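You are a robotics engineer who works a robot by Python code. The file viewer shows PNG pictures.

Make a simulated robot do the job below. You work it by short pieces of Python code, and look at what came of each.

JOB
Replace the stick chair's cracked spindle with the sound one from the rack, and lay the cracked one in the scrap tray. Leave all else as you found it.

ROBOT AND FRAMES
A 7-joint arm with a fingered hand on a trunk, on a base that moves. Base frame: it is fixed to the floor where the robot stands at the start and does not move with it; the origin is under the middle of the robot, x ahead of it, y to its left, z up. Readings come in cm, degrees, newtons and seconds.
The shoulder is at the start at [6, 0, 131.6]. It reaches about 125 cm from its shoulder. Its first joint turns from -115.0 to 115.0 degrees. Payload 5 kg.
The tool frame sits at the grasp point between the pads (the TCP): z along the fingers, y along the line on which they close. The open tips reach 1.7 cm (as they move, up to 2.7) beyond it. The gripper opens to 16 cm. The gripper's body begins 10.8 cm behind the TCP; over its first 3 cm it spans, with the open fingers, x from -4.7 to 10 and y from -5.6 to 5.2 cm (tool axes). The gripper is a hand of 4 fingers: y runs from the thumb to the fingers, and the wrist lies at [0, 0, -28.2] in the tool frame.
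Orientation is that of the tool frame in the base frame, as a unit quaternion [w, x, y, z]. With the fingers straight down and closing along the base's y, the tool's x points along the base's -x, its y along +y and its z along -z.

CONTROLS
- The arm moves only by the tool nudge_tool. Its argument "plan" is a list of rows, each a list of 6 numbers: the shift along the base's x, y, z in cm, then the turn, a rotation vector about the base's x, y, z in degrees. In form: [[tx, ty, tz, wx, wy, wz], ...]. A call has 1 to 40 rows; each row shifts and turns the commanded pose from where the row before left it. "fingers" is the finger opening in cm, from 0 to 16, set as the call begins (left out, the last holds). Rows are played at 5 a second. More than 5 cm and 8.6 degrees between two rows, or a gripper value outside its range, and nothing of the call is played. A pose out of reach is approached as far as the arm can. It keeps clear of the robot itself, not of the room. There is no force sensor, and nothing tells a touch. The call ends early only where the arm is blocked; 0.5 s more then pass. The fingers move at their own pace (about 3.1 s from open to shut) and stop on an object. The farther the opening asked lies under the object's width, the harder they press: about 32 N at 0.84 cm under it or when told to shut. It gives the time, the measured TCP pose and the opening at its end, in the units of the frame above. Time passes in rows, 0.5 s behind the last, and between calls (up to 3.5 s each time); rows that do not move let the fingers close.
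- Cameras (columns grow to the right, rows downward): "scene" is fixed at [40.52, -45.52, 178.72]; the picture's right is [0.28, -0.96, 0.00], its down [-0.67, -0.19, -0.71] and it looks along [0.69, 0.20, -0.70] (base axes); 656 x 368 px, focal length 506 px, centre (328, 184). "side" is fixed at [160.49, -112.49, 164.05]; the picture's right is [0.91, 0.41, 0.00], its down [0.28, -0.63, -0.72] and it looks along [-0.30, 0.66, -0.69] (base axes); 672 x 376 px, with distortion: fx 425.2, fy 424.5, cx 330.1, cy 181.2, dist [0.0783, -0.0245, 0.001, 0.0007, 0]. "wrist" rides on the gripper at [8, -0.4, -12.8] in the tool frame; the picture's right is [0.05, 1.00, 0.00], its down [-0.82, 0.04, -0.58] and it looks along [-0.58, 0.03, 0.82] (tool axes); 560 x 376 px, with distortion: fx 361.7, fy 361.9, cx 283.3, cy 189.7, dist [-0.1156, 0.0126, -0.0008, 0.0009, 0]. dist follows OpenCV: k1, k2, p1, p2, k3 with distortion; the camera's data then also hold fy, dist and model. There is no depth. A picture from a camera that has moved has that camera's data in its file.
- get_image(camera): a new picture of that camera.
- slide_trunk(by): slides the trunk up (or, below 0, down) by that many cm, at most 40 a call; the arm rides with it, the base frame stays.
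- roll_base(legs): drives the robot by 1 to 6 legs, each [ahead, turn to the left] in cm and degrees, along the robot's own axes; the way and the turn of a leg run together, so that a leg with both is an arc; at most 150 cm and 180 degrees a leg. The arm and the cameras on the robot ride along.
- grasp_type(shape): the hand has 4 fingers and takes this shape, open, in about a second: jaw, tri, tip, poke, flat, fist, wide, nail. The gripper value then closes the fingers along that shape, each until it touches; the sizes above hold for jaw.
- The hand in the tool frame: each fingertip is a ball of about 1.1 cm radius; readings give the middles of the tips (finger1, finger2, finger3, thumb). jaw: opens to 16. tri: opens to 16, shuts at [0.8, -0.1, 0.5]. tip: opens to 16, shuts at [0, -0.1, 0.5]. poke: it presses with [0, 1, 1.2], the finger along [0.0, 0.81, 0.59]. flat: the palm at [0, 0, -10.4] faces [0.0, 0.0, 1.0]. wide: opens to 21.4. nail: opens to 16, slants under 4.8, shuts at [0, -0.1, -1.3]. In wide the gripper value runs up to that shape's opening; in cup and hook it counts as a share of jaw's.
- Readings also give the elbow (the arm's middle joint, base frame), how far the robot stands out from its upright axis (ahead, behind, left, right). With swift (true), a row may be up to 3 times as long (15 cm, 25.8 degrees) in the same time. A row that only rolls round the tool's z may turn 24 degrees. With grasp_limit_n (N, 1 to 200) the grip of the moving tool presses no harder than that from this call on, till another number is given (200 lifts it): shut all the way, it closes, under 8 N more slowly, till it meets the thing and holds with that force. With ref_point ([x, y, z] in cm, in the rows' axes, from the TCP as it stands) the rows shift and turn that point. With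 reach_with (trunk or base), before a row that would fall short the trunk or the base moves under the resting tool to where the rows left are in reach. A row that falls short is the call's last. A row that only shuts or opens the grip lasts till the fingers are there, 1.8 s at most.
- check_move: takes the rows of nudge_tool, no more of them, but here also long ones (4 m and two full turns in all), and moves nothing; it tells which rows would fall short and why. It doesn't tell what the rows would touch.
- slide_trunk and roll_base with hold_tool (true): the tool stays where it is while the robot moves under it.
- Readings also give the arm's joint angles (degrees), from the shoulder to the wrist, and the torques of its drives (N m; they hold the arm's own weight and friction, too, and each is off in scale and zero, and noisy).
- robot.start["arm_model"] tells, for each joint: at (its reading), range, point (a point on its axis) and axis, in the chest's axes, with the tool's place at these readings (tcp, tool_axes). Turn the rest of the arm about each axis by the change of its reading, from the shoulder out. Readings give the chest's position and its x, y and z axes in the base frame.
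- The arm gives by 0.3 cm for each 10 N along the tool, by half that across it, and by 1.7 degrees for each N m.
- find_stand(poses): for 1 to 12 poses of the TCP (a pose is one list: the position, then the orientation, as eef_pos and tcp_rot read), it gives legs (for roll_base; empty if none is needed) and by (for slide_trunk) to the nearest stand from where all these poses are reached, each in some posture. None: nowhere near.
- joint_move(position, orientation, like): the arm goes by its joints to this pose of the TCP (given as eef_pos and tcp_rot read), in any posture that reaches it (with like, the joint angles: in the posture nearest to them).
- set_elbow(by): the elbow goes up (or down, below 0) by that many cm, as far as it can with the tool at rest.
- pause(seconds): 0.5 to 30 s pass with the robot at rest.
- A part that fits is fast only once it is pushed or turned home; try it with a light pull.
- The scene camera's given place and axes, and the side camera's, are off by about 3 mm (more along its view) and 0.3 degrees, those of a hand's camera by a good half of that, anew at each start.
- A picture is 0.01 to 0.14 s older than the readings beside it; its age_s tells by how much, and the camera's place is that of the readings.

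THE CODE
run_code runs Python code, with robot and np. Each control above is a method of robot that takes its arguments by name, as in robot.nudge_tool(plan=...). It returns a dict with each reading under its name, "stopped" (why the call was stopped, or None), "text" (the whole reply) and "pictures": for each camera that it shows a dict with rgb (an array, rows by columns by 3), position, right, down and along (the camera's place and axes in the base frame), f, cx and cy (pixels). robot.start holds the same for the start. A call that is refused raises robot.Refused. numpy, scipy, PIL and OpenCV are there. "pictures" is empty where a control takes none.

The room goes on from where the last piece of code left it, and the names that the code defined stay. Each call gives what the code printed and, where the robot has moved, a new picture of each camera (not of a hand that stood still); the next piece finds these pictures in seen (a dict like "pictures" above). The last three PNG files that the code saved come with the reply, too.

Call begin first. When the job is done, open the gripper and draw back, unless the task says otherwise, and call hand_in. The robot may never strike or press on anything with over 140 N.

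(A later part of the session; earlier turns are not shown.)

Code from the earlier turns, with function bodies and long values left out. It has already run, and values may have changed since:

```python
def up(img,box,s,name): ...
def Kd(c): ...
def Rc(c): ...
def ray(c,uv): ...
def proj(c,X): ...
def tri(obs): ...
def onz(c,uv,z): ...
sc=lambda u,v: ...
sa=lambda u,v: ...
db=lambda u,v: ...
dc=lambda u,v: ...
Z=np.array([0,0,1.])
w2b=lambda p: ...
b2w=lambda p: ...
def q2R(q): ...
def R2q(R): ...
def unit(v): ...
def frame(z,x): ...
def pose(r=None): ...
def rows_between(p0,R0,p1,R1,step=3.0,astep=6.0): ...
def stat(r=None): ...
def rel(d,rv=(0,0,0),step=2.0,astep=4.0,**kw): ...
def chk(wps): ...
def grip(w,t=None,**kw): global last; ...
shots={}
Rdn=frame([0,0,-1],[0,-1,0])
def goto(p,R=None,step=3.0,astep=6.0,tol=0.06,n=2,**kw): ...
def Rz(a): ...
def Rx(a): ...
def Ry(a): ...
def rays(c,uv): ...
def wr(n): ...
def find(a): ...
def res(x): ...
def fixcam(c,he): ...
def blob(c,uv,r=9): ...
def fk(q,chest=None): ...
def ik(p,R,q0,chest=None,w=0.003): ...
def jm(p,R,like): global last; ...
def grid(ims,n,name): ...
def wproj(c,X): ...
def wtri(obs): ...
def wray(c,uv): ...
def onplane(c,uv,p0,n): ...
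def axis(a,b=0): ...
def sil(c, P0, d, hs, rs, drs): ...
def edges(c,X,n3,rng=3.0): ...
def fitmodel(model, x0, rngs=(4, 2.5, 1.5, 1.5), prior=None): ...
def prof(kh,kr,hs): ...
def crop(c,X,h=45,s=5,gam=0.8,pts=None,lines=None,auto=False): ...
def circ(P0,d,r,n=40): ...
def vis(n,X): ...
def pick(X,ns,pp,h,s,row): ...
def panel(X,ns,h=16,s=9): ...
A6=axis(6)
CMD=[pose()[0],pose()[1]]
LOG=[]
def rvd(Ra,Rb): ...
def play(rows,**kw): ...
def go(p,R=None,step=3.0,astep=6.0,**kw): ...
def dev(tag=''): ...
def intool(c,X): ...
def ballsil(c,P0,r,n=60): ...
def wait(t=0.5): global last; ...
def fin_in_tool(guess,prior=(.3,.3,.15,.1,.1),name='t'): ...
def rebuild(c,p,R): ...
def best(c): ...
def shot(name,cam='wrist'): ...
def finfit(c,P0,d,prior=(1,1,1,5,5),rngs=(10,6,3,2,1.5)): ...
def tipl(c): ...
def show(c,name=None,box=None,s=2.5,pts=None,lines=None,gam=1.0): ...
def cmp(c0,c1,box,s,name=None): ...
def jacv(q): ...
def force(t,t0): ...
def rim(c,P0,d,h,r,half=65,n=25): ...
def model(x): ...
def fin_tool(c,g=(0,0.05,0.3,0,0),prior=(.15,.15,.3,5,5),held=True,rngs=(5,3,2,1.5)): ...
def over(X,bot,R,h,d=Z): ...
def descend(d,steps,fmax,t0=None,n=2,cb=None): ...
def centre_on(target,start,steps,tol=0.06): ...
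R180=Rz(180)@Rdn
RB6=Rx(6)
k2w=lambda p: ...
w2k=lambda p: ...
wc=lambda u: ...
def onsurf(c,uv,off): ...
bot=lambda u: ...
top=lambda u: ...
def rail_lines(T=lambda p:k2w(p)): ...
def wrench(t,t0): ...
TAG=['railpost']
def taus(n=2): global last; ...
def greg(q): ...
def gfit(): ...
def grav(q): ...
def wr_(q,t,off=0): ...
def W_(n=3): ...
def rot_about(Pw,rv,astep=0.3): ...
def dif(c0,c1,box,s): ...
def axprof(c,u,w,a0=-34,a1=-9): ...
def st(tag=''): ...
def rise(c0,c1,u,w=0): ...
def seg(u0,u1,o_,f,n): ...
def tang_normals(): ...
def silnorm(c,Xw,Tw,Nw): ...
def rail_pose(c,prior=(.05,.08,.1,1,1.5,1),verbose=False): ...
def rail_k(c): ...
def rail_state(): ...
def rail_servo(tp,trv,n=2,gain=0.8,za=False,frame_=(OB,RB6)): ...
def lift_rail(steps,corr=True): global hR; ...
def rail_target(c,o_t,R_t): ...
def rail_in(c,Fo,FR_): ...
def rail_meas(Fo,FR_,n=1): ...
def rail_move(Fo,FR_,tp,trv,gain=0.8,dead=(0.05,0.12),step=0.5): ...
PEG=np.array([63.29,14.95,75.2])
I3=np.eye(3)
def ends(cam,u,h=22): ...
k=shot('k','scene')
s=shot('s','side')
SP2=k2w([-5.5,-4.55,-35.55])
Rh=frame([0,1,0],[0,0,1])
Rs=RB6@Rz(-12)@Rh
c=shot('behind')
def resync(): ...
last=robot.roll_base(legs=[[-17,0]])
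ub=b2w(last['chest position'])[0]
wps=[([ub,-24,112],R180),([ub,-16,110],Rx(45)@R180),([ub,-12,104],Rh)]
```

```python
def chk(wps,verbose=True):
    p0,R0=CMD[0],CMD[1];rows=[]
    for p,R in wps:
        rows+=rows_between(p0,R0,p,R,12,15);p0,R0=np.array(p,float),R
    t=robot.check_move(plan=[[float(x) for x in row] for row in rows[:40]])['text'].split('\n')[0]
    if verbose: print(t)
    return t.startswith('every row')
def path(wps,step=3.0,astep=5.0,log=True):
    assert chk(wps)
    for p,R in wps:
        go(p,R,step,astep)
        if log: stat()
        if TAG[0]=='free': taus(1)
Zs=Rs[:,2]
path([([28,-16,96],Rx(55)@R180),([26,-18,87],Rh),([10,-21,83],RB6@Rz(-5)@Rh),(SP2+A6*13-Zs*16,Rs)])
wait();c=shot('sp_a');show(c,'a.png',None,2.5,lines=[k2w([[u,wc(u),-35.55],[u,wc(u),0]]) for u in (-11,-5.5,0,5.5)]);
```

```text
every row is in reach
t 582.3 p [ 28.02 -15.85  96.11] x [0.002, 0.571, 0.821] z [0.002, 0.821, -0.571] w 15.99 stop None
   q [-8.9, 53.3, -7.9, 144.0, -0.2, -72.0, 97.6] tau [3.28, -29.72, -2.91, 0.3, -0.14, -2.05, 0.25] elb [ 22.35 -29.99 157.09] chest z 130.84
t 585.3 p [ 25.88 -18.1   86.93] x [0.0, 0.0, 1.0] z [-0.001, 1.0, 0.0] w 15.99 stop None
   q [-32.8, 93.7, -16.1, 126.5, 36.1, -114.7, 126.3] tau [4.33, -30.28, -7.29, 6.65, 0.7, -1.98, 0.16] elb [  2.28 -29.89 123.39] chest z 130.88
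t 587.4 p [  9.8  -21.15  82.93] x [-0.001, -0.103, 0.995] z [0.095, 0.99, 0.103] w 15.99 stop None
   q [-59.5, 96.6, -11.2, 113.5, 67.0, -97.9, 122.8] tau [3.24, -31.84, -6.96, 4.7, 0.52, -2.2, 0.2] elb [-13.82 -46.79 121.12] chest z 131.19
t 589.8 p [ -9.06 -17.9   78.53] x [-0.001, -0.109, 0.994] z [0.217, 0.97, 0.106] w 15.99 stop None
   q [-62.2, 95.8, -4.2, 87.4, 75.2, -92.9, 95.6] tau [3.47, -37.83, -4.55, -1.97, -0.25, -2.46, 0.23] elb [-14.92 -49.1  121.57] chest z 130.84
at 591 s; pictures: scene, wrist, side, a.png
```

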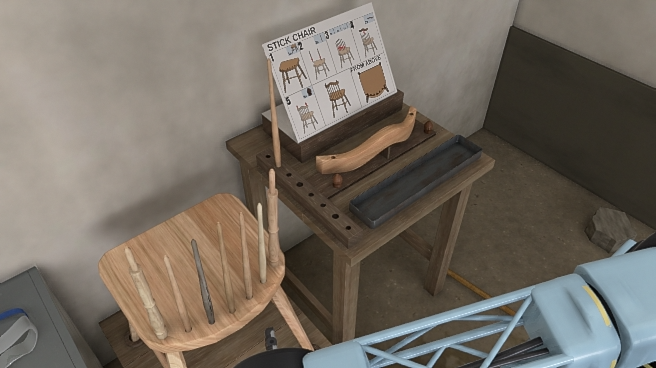

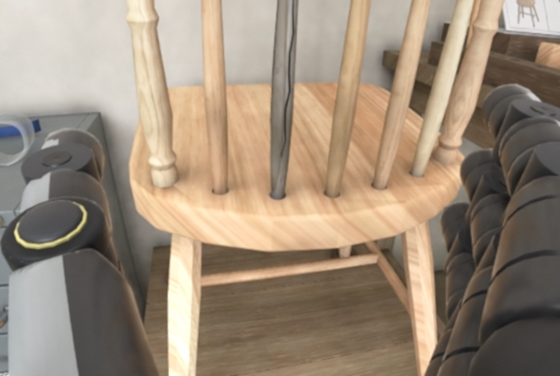

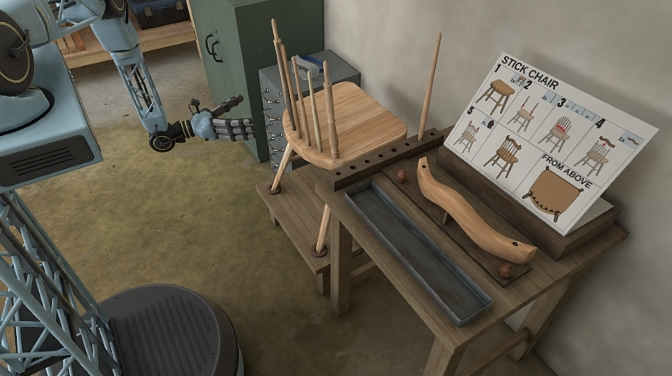

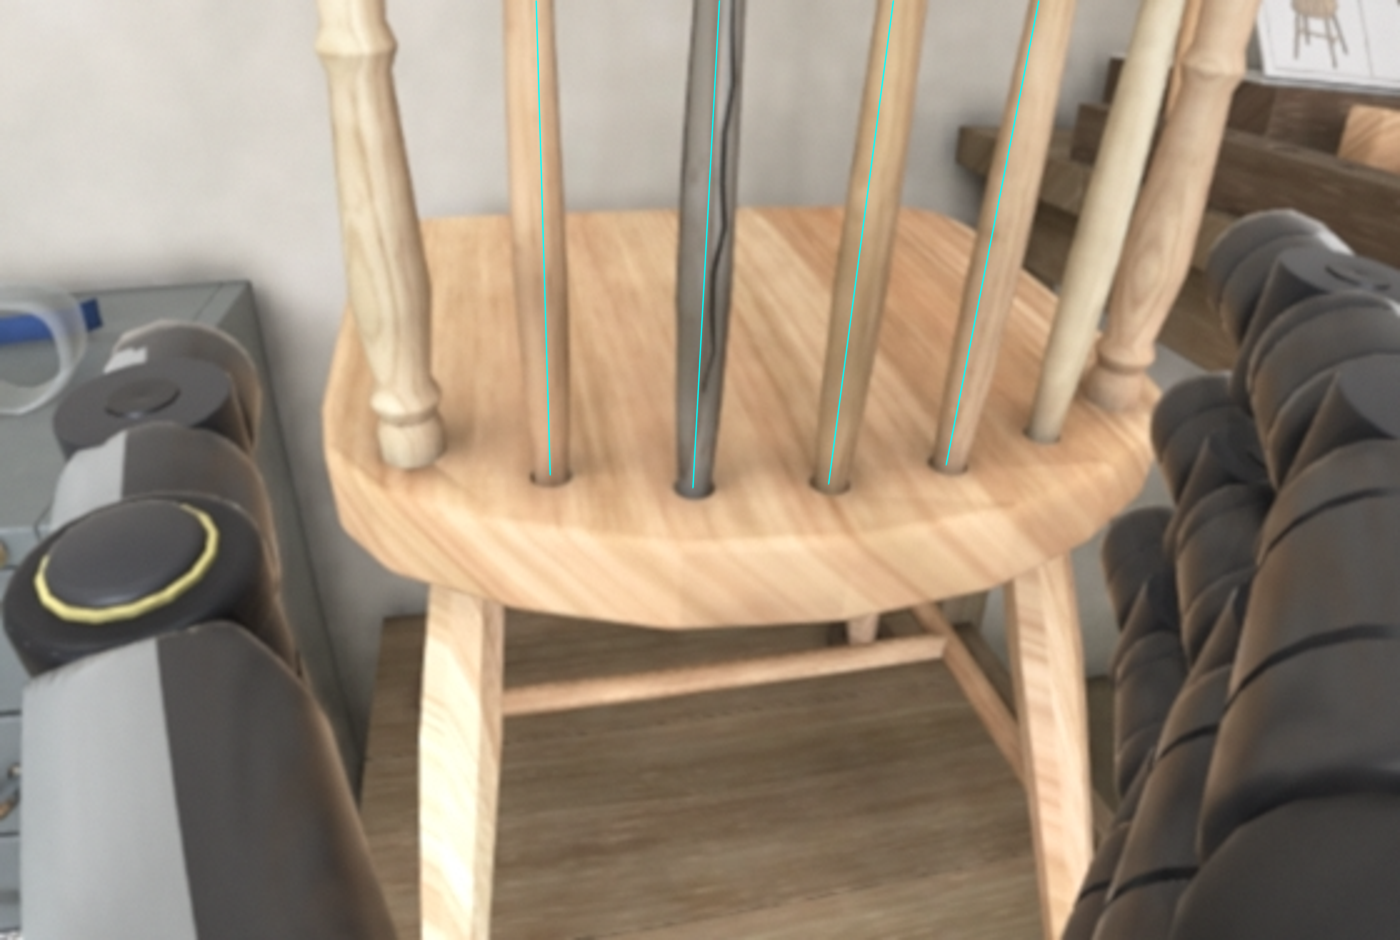

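```python
vs={}
for k,yaw,h in [('sp_b',22,13),('sp_c',-36,13),('sp_d',-12,27)]:
    R=RB6@Rz(yaw)@Rh;vs[k]=(SP2+A6*h-R[:,2]*(15 if yaw<0 else 19),R)
assert chk(list(vs.values())+[(SP2+A6*13-Zs*12,Rs)])
for k,(p,R) in vs.items(): go(p,R);taus(2);shot(k)
go(SP2+A6*13-Zs*12,Rs);taus(2);shot('sp_e');stat()
grid([show(shots[k],None,None,1.6,lines=[k2w([[u,wc(u),-35.55],[u,wc(u),0]]) for u in (-11,-5.5,0,5.5)]) for k in ['sp_b','sp_c','sp_d','sp_e']],2,'a.png')
```

```text
would fall short: row 7 (row 7: the arm would meet the robot's body; short by 0.8 cm and 3.0 degrees; another posture of the arm reaches the last pose; with reach_with the robot looks for a place from which the rows are in reach)
Traceback (most recent call last):
  File "code65", line 5, in <module>
    assert chk(list(vs.values())+[(SP2+A6*13-Zs*12,Rs)])
           ~~~^^^^^^^^^^^^^^^^^^^^^^^^^^^^^^^^^^^^^^^^^^
AssertionError
at 591 s; pictures: scene, wrist, side
```

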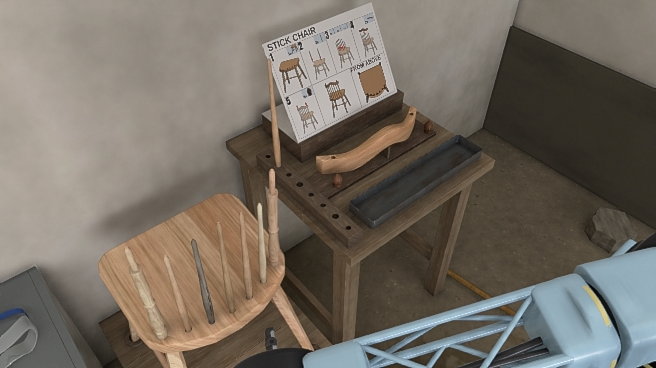

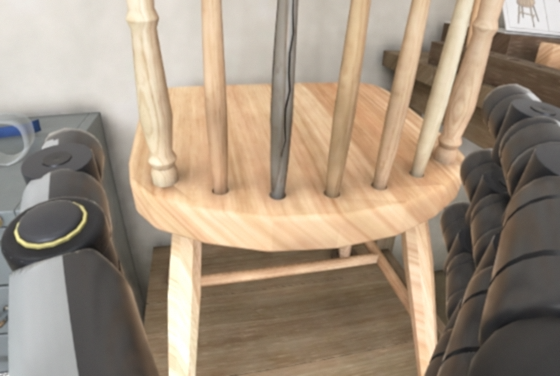

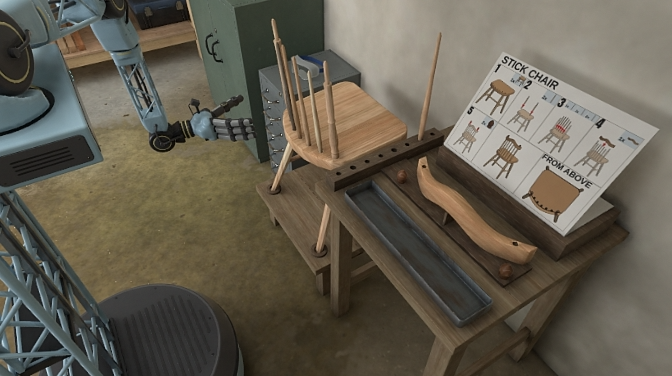

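```python
last=robot.slide_trunk(by=-12,hold_tool=True);resync();stat()
vs={}
for k,yaw,h,dd in [('sp_b',18,13,17),('sp_c',-30,13,14),('sp_d',-12,27,14)]:
    R=RB6@Rz(yaw)@Rh;vs[k]=(SP2+A6*h-R[:,2]*dd,R)
assert chk(list(vs.values())+[(SP2+A6*13-Zs*12,Rs)])
for k,(p,R) in vs.items(): go(p,R);taus(2);shot(k)
go(SP2+A6*13-Zs*12,Rs);taus(2);shot('sp_e');stat();dev()
grid([show(shots[k],None,None,1.6,lines=[k2w([[u,wc(u),-35.55],[u,wc(u),0]]) for u in (-11,-5.5,0,5.5)]) for k in ['sp_b','sp_c','sp_d','sp_e']],2,'a.png')
```

```text
t 593.8 p [ -9.3  -17.89  78.64] x [0.0, -0.108, 0.994] z [0.214, 0.971, 0.105] w 15.99 stop None
   q [-63.1, 85.1, -5.1, 99.4, 75.1, -92.4, 97.0] tau [3.84, -37.62, -4.98, -1.72, -0.15, -2.67, 0.22] elb [-16.4  -49.42 121.51] chest z 121.63
every row is in reach
t 604.8 p [ -7.95 -13.97  78.74] x [0.003, -0.102, 0.995] z [0.207, 0.973, 0.1] w 15.99 stop None
   q [-61.6, 84.5, -8.2, 98.9, 72.7, -89.0, 97.0] tau [3.61, -37.69, -6.28, -2.23, -0.21, -2.61, 0.19] elb [-15.64 -48.06 121.78] chest z 121.0
 p [ -7.95 -13.97  78.74] dev [ 0.25 -0.02 -0.09] rot [-0.13  0.14  0.09] w 15.99 tau [3.61, -37.69, -6.28, -2.23, -0.21, -2.61, 0.19]
at 605 s; pictures: scene, wrist, side, a.png
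```

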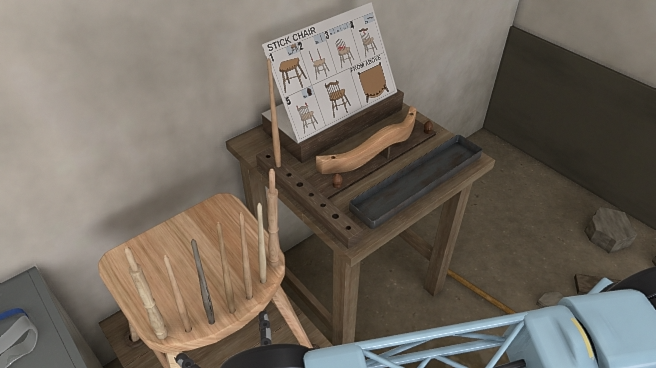

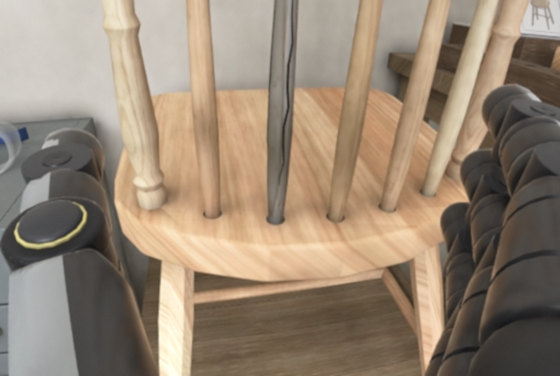

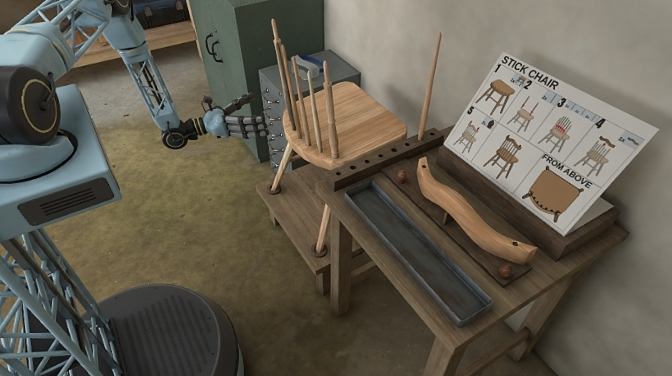

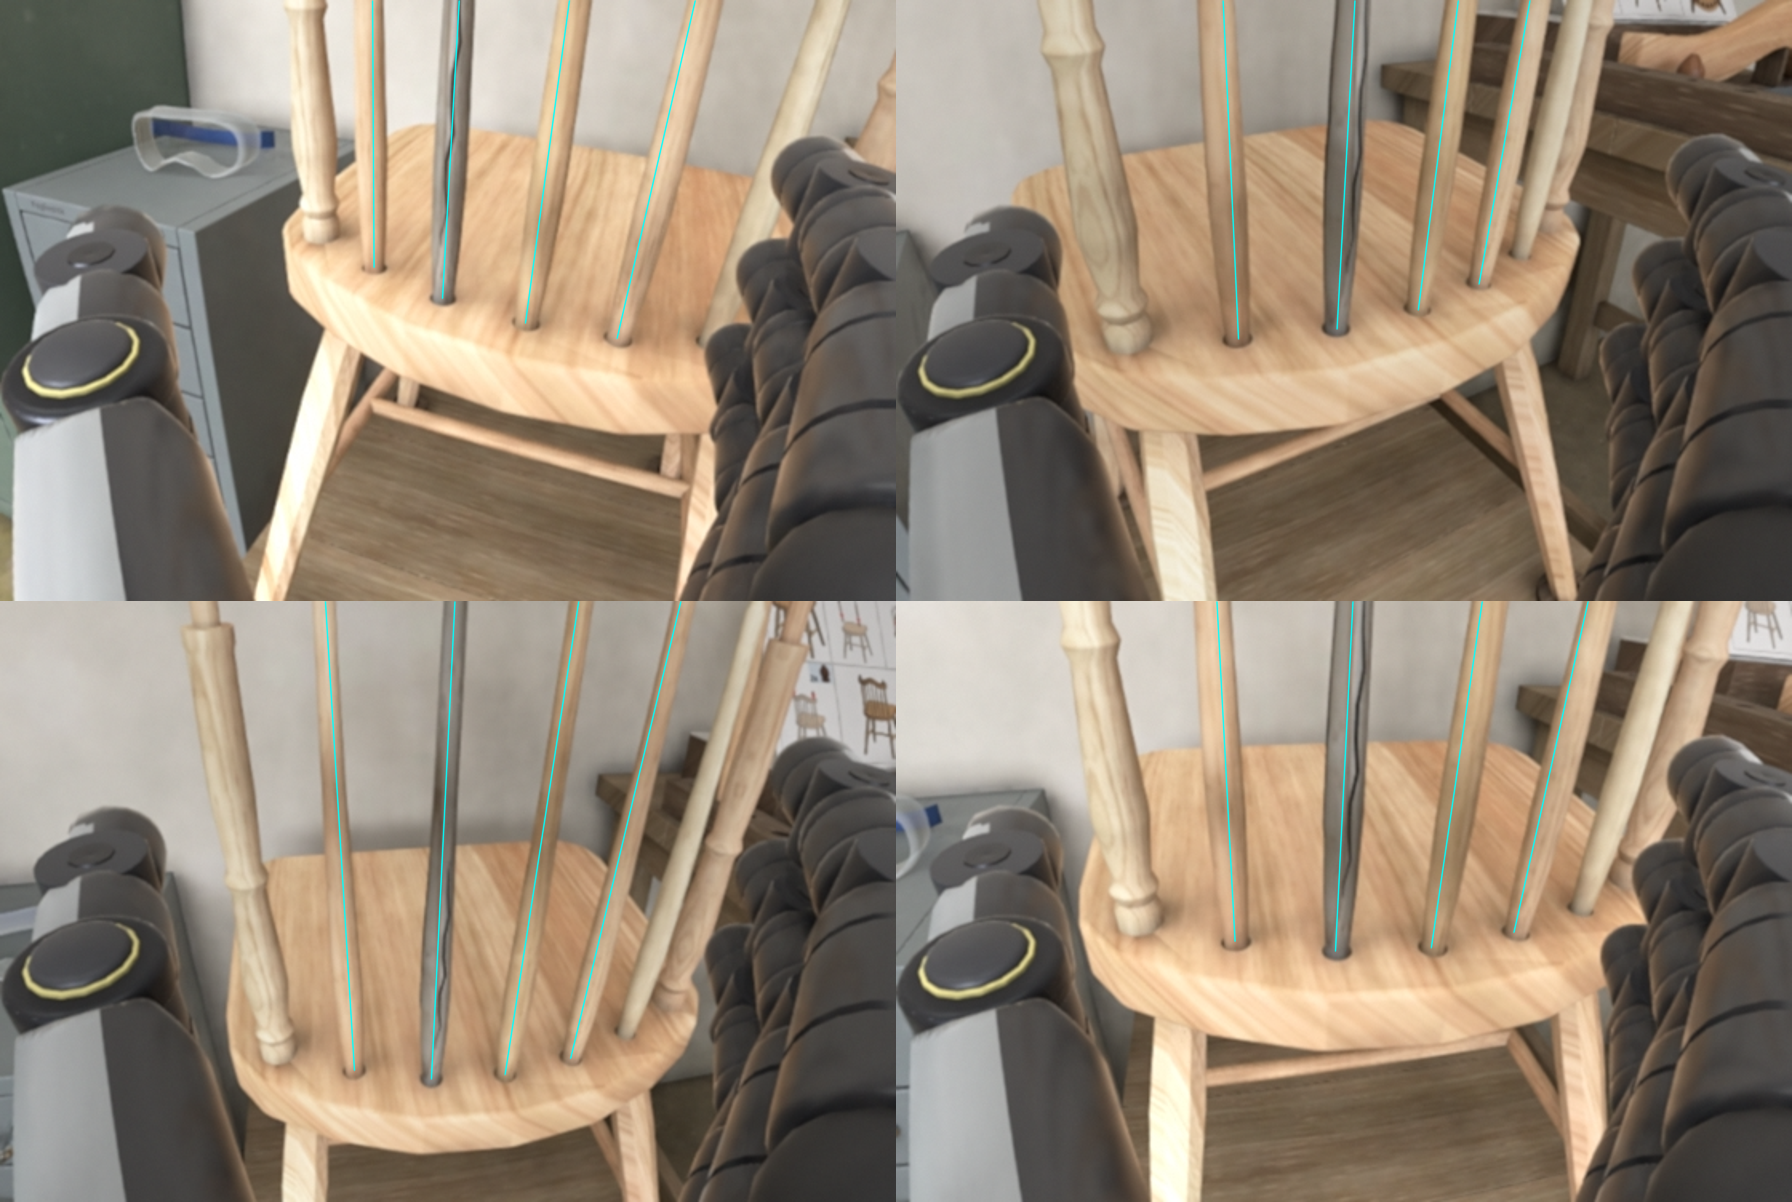

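```python
SH=np.array([0,2,4,6,8,10,12,14,17,20,24,28,32,35.]);SR0=np.array([.65,.72,.8,.86,.9,.88,.84,.78,.7,.63,.57,.55,.55,.55])
HSS=np.arange(0.8,31,0.5)
sv=['sp_a','sp_b','sp_c','sp_d','sp_e']
def spmodel(P0,cams):
    def m(x):
        r,dr=prof(SH,x[4:18],HSS);d=axis(x[2],x[3]);out=[]
        for i,c in enumerate(cams):
            X,n3,ok=sil(c,P0+[x[0],x[1],0]+(x[18+3*i:21+3*i] if i<5 else 0),d,HSS,r,dr);out.append((c,X,n3,ok))
        return out
    return m
SPF={}
for nm,u in [('sp2',-5.5),('sp3',0),('sp1',-11)]:
    P0=k2w([u,wc(u),-35.55]);m=spmodel(P0,[shots[k] for k in sv]+[shots['k']])
    x,sd,md,n=fitmodel(m,np.r_[0,0,6,0,SR0,np.zeros(15)],rngs=(4,2.5,1.5),prior=[.5,.5,2,2]+[.1]*14+[.06]*15)
    print(nm,P0+[x[0],x[1],0],x[2:4],sd[:4],'\n  r',x[4:18],md,n);SPF[nm]=(P0+[x[0],x[1],0],axis(x[2],x[3]),x[4:18])
P2,D2,SR=SPF['sp2']
grid([crop(shots[k],P2,18,10,lines=[circ(P2,Z,0.75)])[0] for k in sv],5,'a.png')
```

```text
sp2 [-5.84 -1.   67.13] [5.94 0.07] [0.06 0.17 0.08 0.02] 
  r [0.72 0.76 0.86 0.91 0.96 0.96 0.91 0.88 0.79 0.67 0.58 0.56 0.51 0.55] 0.16523423545340457 531
sp3 [-0.08 -1.82 67.07] [6.24 0.03] [0.04 0.09 0.1  0.04] 
  r [0.33 0.79 0.88 0.9  0.95 0.93 0.9  0.85 0.78 0.67 0.64 0.61 0.54 0.55] 0.12784201724683078 462
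sp1 [-11.1    0.39  67.31] [6.3  0.01] [0.03 0.11 0.09 0.02] 
  r [0.68 0.78 0.86 0.9  0.95 0.92 0.89 0.85 0.77 0.68 0.63 0.58 0.6  0.55] 0.11465285333335418 447
at 605 s; pictures: a.png
```

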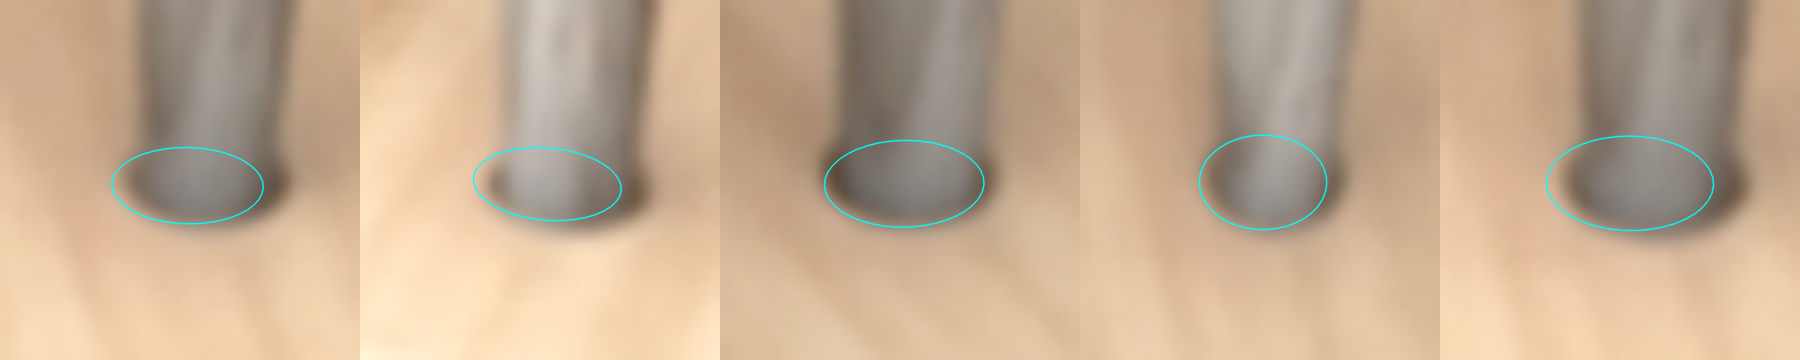

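```python
grip(3.4,2.5);c=shot('jaw34');p,R=c['pose']
def gridlines(x0,ys,zs):
    Ls=[]
    for y in ys: Ls.append(p+np.c_[np.full(20,x0),np.full(20,y),np.linspace(zs[0],zs[-1],20)]@R.T)
    for z_ in zs: Ls.append(p+np.c_[np.full(20,x0),np.linspace(ys[0],ys[-1],20),np.full(20,z_)]@R.T)
    return Ls
print(last['fingertips'])
show(c,'a.png',None,2.8,lines=gridlines(0.0,[-8,-6,-4,-2],[-8,-6,-4,-2,0,2])+gridlines(3.0,[2,4,6,8],[-8,-6,-4,-2,0,2]),gam=0.7)
s=shot('s','side');show(s,'b.png',(170,80,290,160),10);
```

```text
[[3.01, 2.79, 0.65], [-0.05, 2.73, 0.56], [-3.04, 2.79, 0.61], [0.01, -2.94, 0.4]]
at 610 s; pictures: scene, wrist, side, a.png, b.png
```

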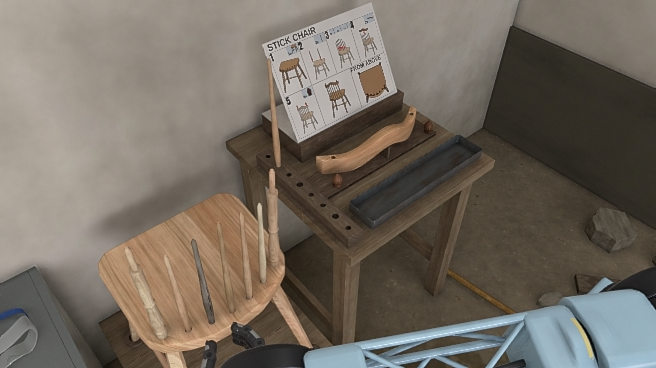

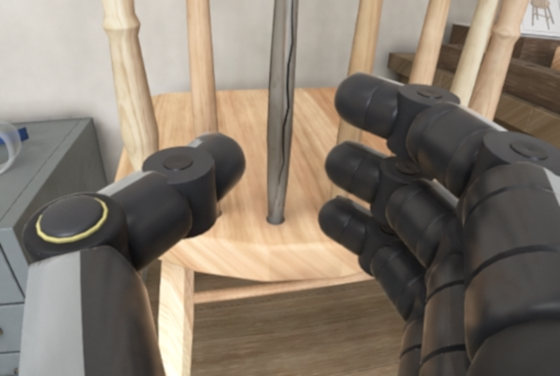

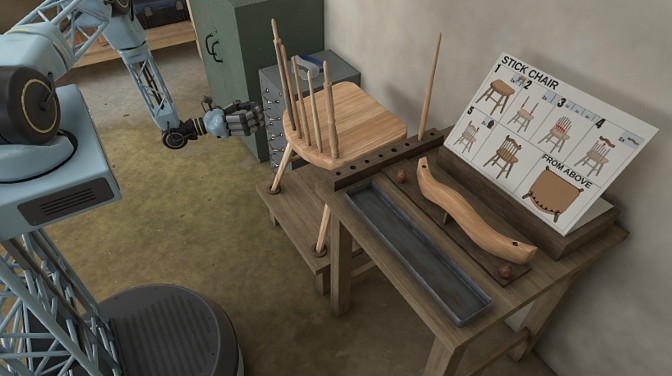

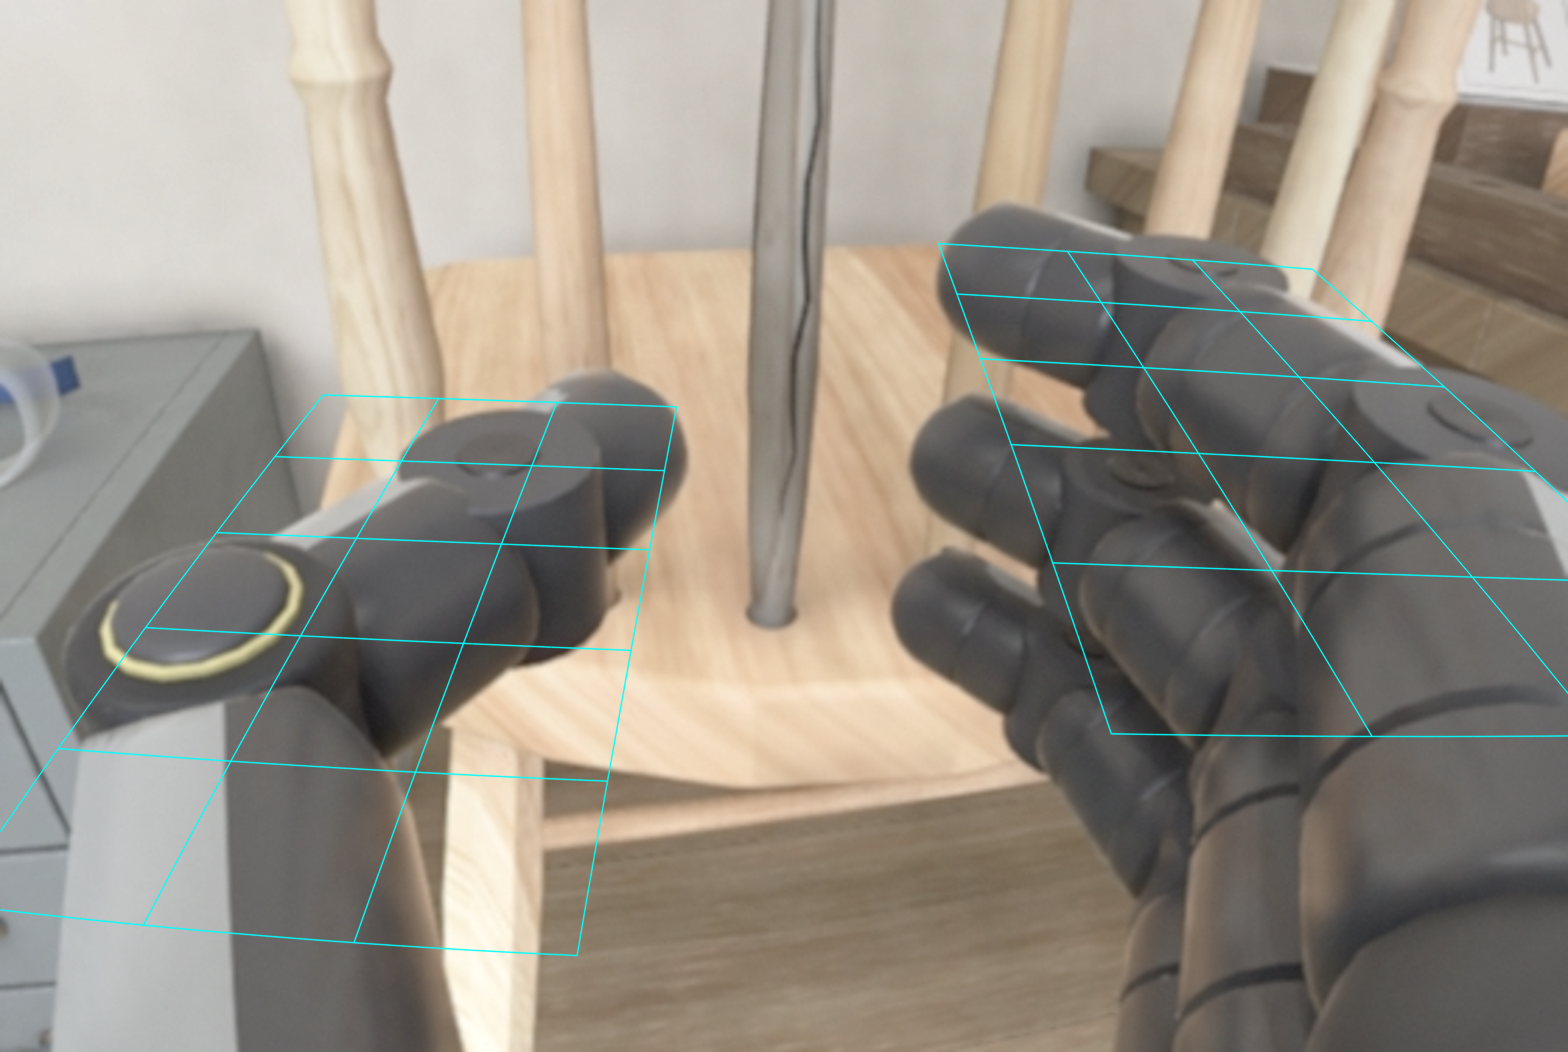

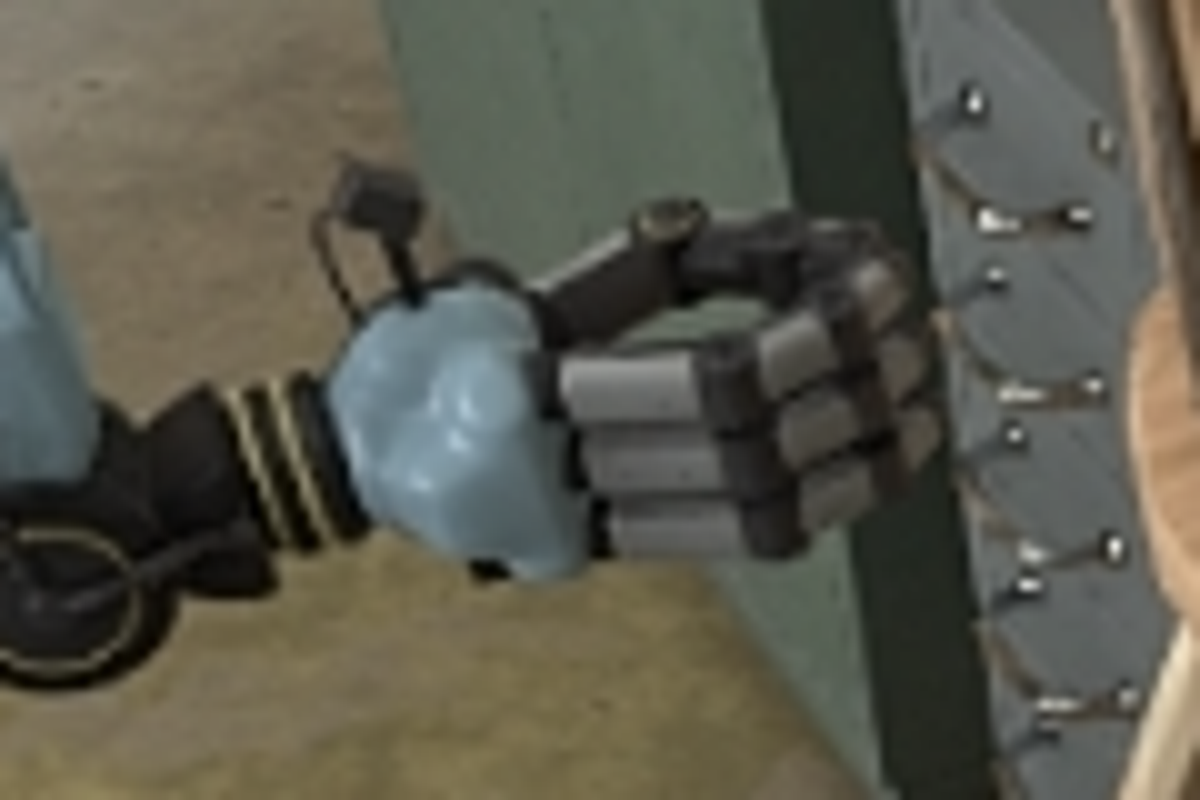

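```python
SR=(SPF['sp1'][2]+SPF['sp3'][2])/2;SR[0]=0.7;SR[1]=0.77;SR[-3:]=[0.57,0.55,0.55]
def sp_fit(cams,P0,d,prior=(.3,.3,1,1),hs=None,rngs=(6,3,2,1.5),held=False,dr0=0):
    hs=np.arange(0.6,30,0.3) if hs is None else hs
    a=np.degrees(np.arctan2(-d[1],d[2]));b=np.degrees(np.arctan2(d[0],d[2]));r,dr=prof(SH,SR+dr0,hs)
    def m(x):
        out=[]
        for c in cams:
            dd=axis(x[2],x[3]);X,n3,ok=sil(c,P0+d*10+[x[0],x[1],0]-dd*10,dd,hs,r,dr)
            if held and c['rgb'].shape[1]==560:
                uv=wproj(c,X);ok&=~((uv[:,1]>66)&(uv[:,1]<250)&(np.arange(len(uv))>=0)&((uv[:,0]>287)|((uv[:,1]>128)&(uv[:,1]<215))))
            out.append((c,X,n3,ok))
        return out
    x,sd,md,n=fitmodel(m,np.r_[0,0,a,b],rngs=rngs,prior=prior);dd=axis(x[2],x[3])
    for c,X,_,ok in m(x): c['sil']=X[ok]
    return P0+d*10+[x[0],x[1],0]-dd*10,dd,sd,md,n
def sp_in_tool(c,P0,d):
    p,R=c['pose'];t=((p-P0)@R[:,0])/(d@R[:,0]);return intool(c,P0+d*t),d@R,t
grip(2.9,0.5)
P2=np.array([-5.6,-1.15,67.1]);D2=axis(6.1)
go(P2+D2*10-Zs*9,Rs)
for dist in [5.5,3.0,0.5]:
    wait();c=shot('t');Pf,df,sd,md,n=sp_fit([c],P2,D2,prior=(.2,.12,.2,.3));g,dt,h=sp_in_tool(c,Pf,df);print(Pf,'tool',g,dt,h,sd,md,n)
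    rel(CMD[1]@np.array([0,g[1]-0.03,g[2]-dist]),step=0.7)
wait();c=shot('sp2_pre');Pf,df,sd,md,n=sp_fit([c],P2,D2,prior=(.2,.12,.2,.3));g,dt,h=sp_in_tool(c,Pf,df);print(Pf,'tool',g,dt,h,sd,md,n);dev()
show(c,'a.png',(120,0,460,376),2.8,pts=c['sil'],lines=tipl(c),gam=0.8)
s=shot('s','side');k=shot('k','scene');grid([crop(s,P2+D2*10,35,9)[0],crop(k,P2+D2*10,35,9)[0]],2,'b.png')
```

```text
[-5.59 -0.59 67.24] tool [-0.   -0.2   8.67] [ 1.  -0.  -0.1] 9.85378752303516 [0.02 0.07 0.61 0.15] 0.10459534367406344 102
[-5.62 -0.76 67.17] tool [ 0.   -0.02  5.77] [ 1.   -0.   -0.06] 9.822169873471593 [0.01 0.06 0.5  0.13] 0.11159105221273033 105
[-5.57 -0.74 67.16] tool [-0.    0.01  3.07] [ 1.   -0.   -0.05] 9.86121249706953 [0.01 0.04 0.39 0.11] 0.1322212506732109 108
[-5.72 -0.89 67.13] tool [0.   0.13 0.57] [ 1.   -0.   -0.03] 9.85267554135923 [0.01 0.03 0.28 0.08] 0.14394736833516036 110
 p [-5.99 -2.69 76.97] dev [ 0.   -0.06 -0.03] rot [-0.17  0.08  0.01] w 2.87 tau [3.36, -40.02, -7.89, -4.01, -0.32, -2.65, 0.22]
at 619 s; pictures: scene, wrist, side, a.png, b.png
```

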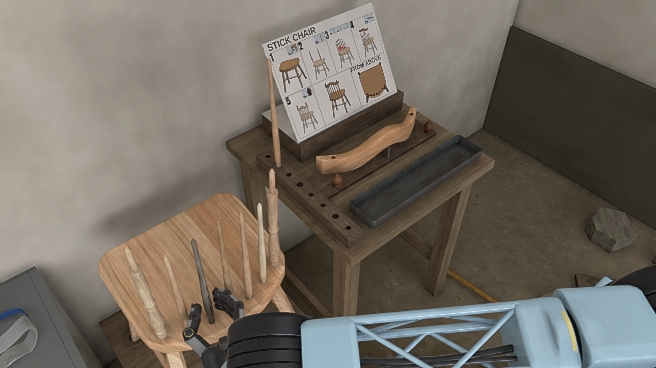

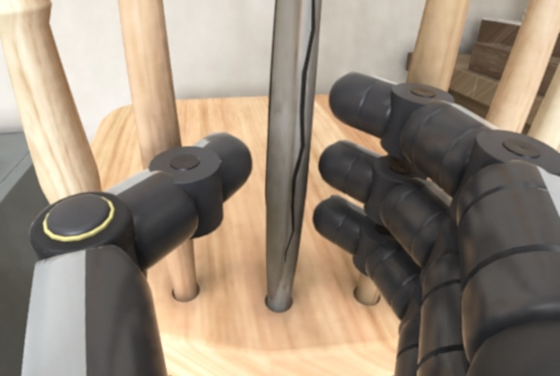

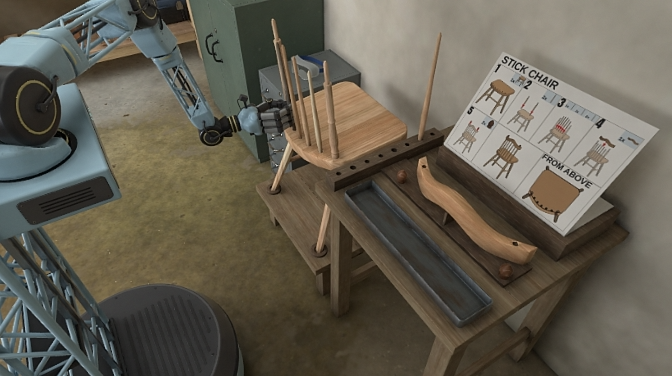

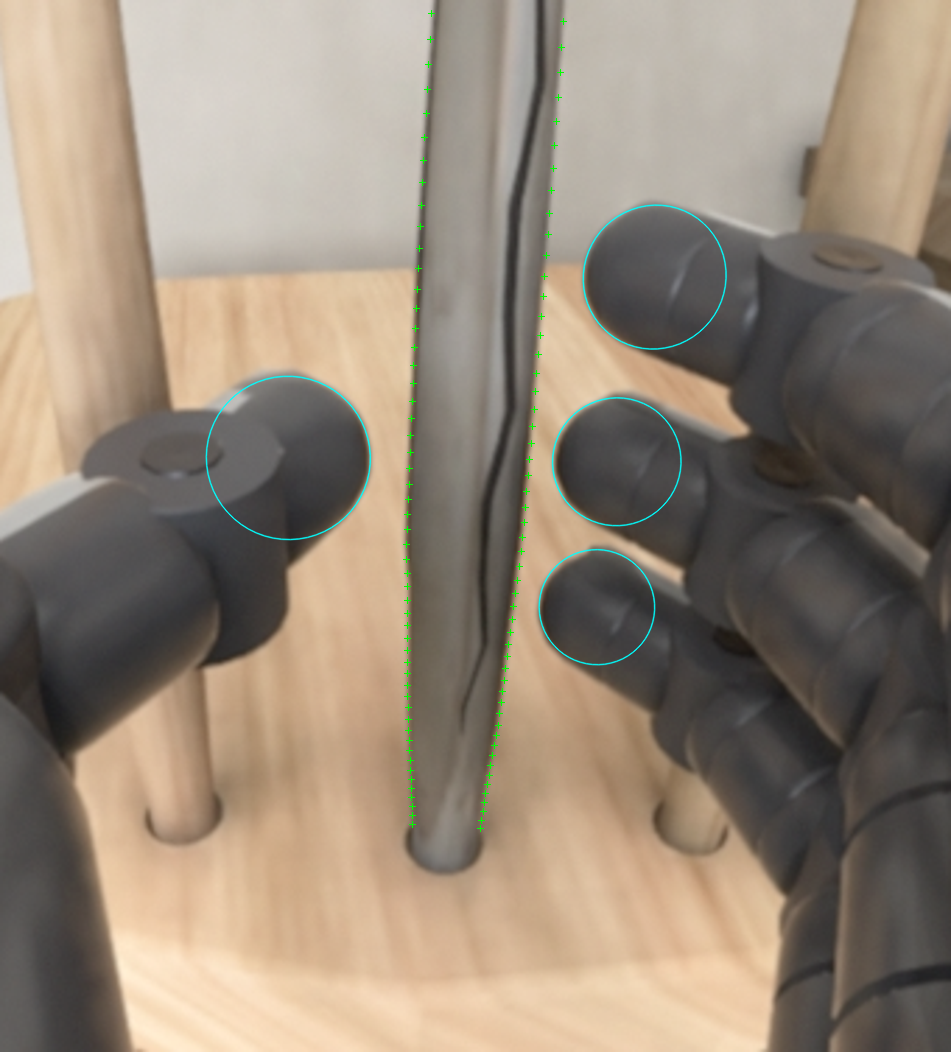

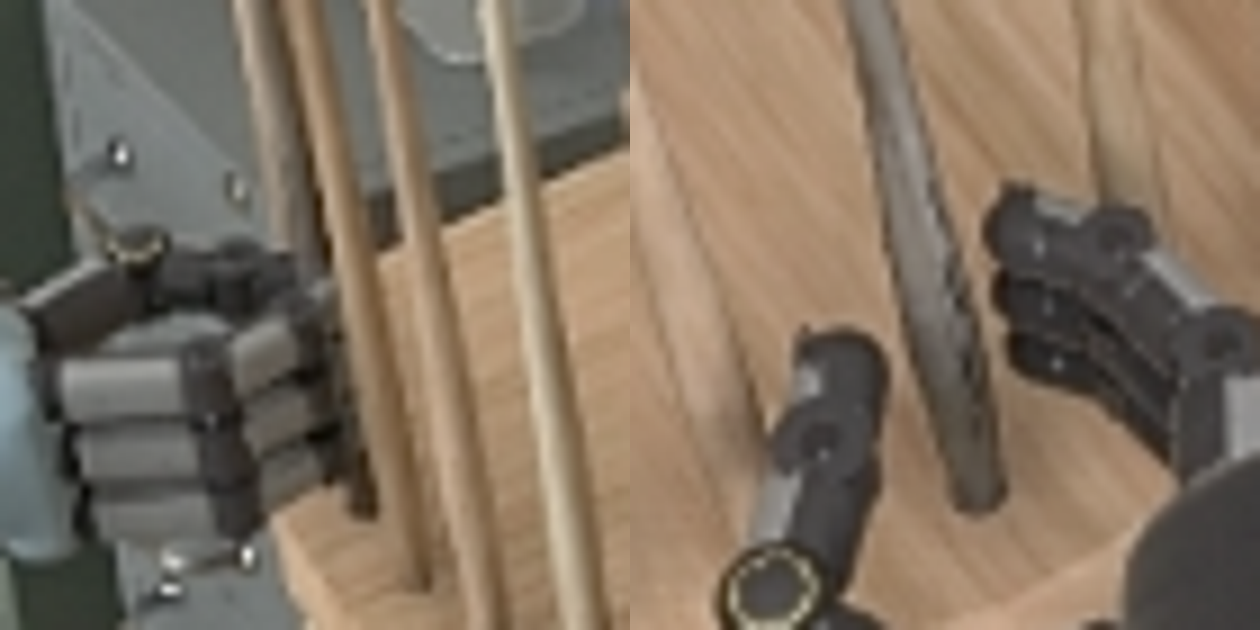

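```python
rel(CMD[1]@np.array([0,0.09,0.12]));t0=taus(4);TAG[0]='sp';WZ=wr_(np.array(last['joint angles']),t0)
c0s=shot('sp2_pre');k3=shot('k3','scene');s3=shot('s3','side');cmdSp=(CMD[0].copy(),CMD[1].copy())
grip(0,1.5,grasp_limit_n=25);print(W_(3),LOG[-1],last['fingertips'],last['width']);c1s=shot('sp2_closed')
ims=[show(c,None,(215,60,365,340),2.4,gam=0.8) for c in (c0s,c1s)];tot=0
for s_ in [0.2,0.2,0.2,0.3,0.3,0.4]:
    rel(D2*s_,step=0.13);tot+=s_;Wn=W_(2);print(round(tot,2),Wn,LOG[-1],last['width'])
    c=shot('t')
    if tot>0.5 and s_!=0.3 or abs(tot-0.9)<0.01: ims.append(show(c,None,(215,60,365,340),2.4,gam=0.8))
    if Wn[2]>15: break
grid(ims,5,'a.png');cmp(k3,shot('k','scene'),(110,160,300,345),3,'b.png');
```

```text
[-0.39  0.01  0.32 -0.    0.03  0.05] [ 0.23  0.03 -0.02  0.    0.05  0.09] [[2.96, 1.42, 0.6], [0.0, 1.65, 0.56], [-3.02, 1.65, 0.68], [0.01, -1.99, 0.43]] 1.34
0.2 [-0.45 -0.05  0.79  0.33 -0.    0.08] [ 0.25  0.   -0.18 -0.22  0.01  0.09] 1.34
0.4 [-0.2  -0.35  0.81  0.15  0.04  0.19] [ 0.17 -0.03 -0.04 -0.11  0.04 -0.02] 1.34
0.6 [-0.73 -0.05  0.69  0.16  0.06  0.21] [ 0.18 -0.02 -0.09 -0.16 -0.03  0.05] 1.35
0.9 [-0.83  0.15  0.08  0.38  0.01  0.07] [ 0.19  0.04 -0.14 -0.15 -0.03 -0.1 ] 1.33
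1.2 [-0.55 -0.86  0.6   0.13  0.02  0.17] [ 0.09 -0.05 -0.17 -0.09 -0.08  0.08] 1.33
1.6 [-0.69 -0.08  0.59  0.23  0.04  0.28] [ 0.1  -0.09 -0.18 -0.09 -0.08  0.08] 1.34
at 637 s; pictures: scene, wrist, side, a.png, b.png
```

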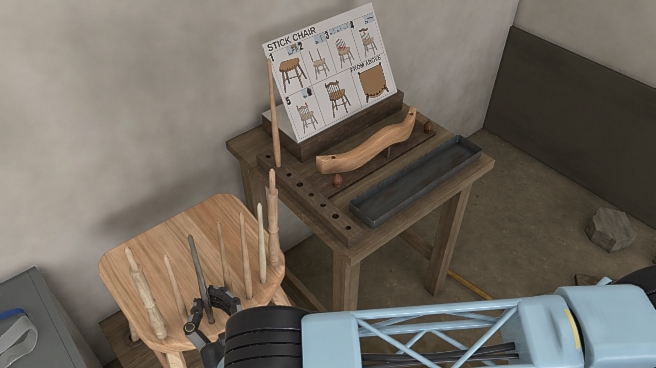

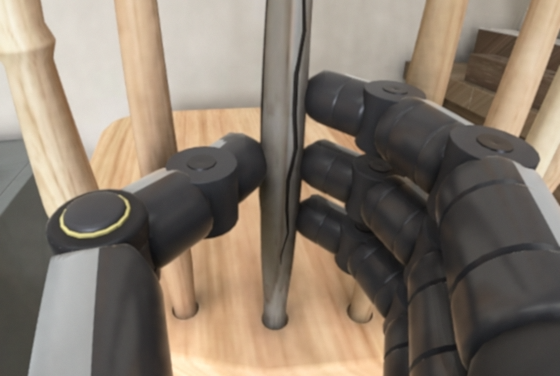

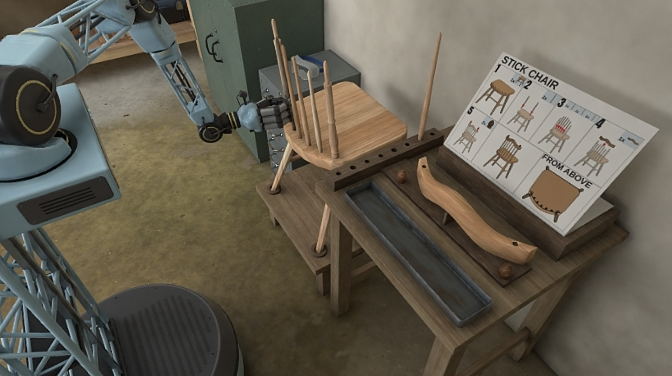

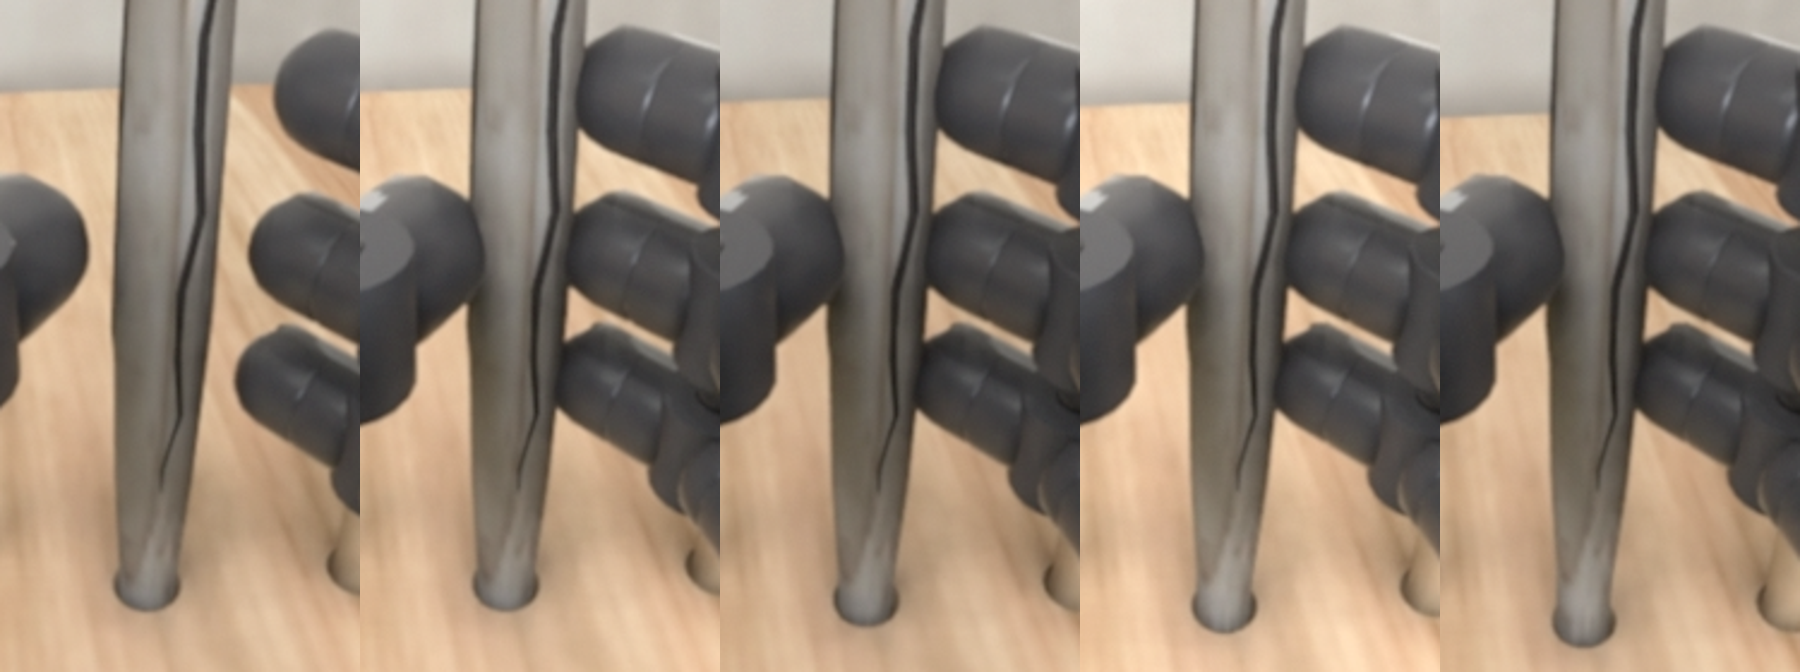

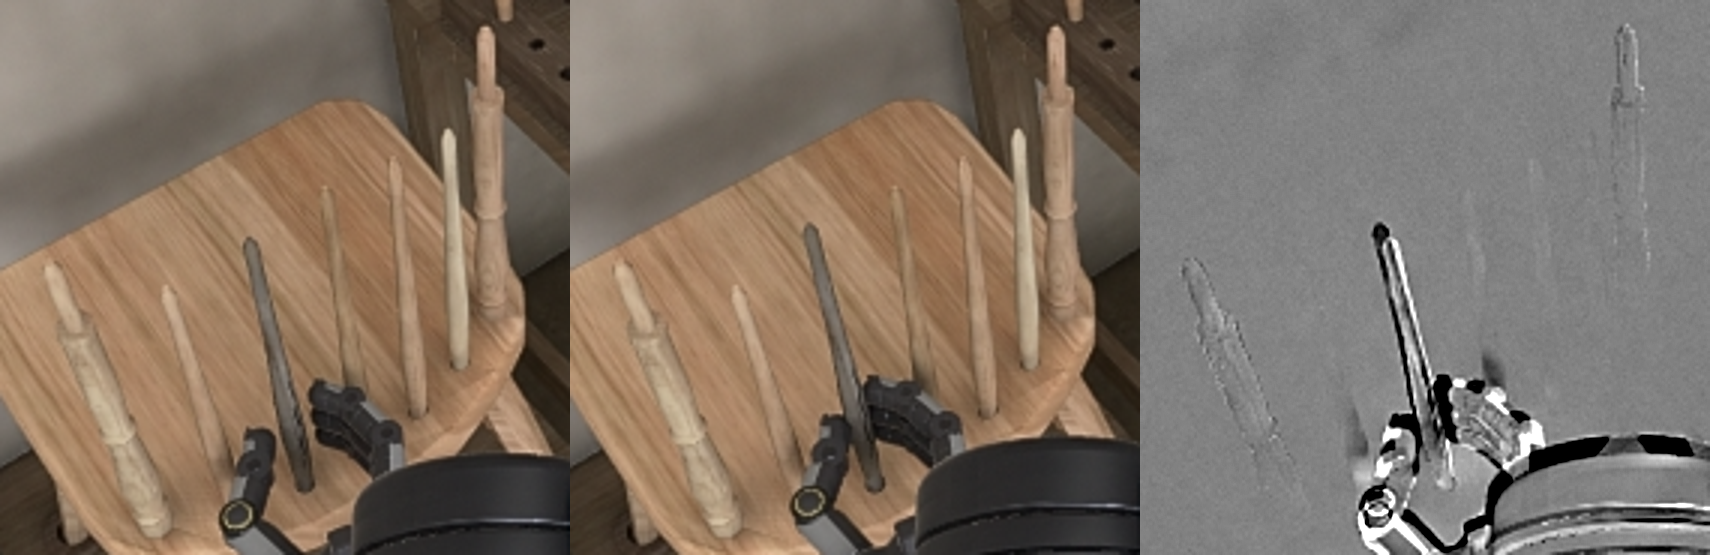

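```python
ims=[];SPU=[]
for s_ in [0.5,0.5,0.5,0.5,0.6,0.8]:
    rel(D2*s_,step=0.15);tot+=s_;Wn=W_(1);print(round(tot,2),Wn,last['width'])
    c=shot('t');SPU.append((tot,c));ims.append(show(c,None,(245,276,305,376),5,gam=0.8))
    if Wn[2]>8: break
grid(ims,6,'a.png');k=shot('k','scene');s=shot('s','side');grid([crop(s,P2+D2*3,25,12)[0],crop(k,P2+D2*3,25,12)[0]],2,'b.png')
```

```text
2.1 [-1.2   0.06 -0.51  0.6   0.01  0.16] 1.34
2.6 [-0.96 -0.25 -0.82  0.56  0.01  0.09] 1.34
3.1 [-1.28 -0.05 -1.81  0.52  0.    0.09] 1.34
3.6 [ 0.21 -0.05 -0.48  0.42 -0.09  0.07] 1.34
4.2 [-0.07  0.01 -0.49  0.33 -0.06 -0.18] 1.34
5.0 [ 0.14 -0.24 -0.18  0.31 -0.04 -0.01] 1.34
at 647 s; pictures: scene, wrist, side, a.png, b.png
```

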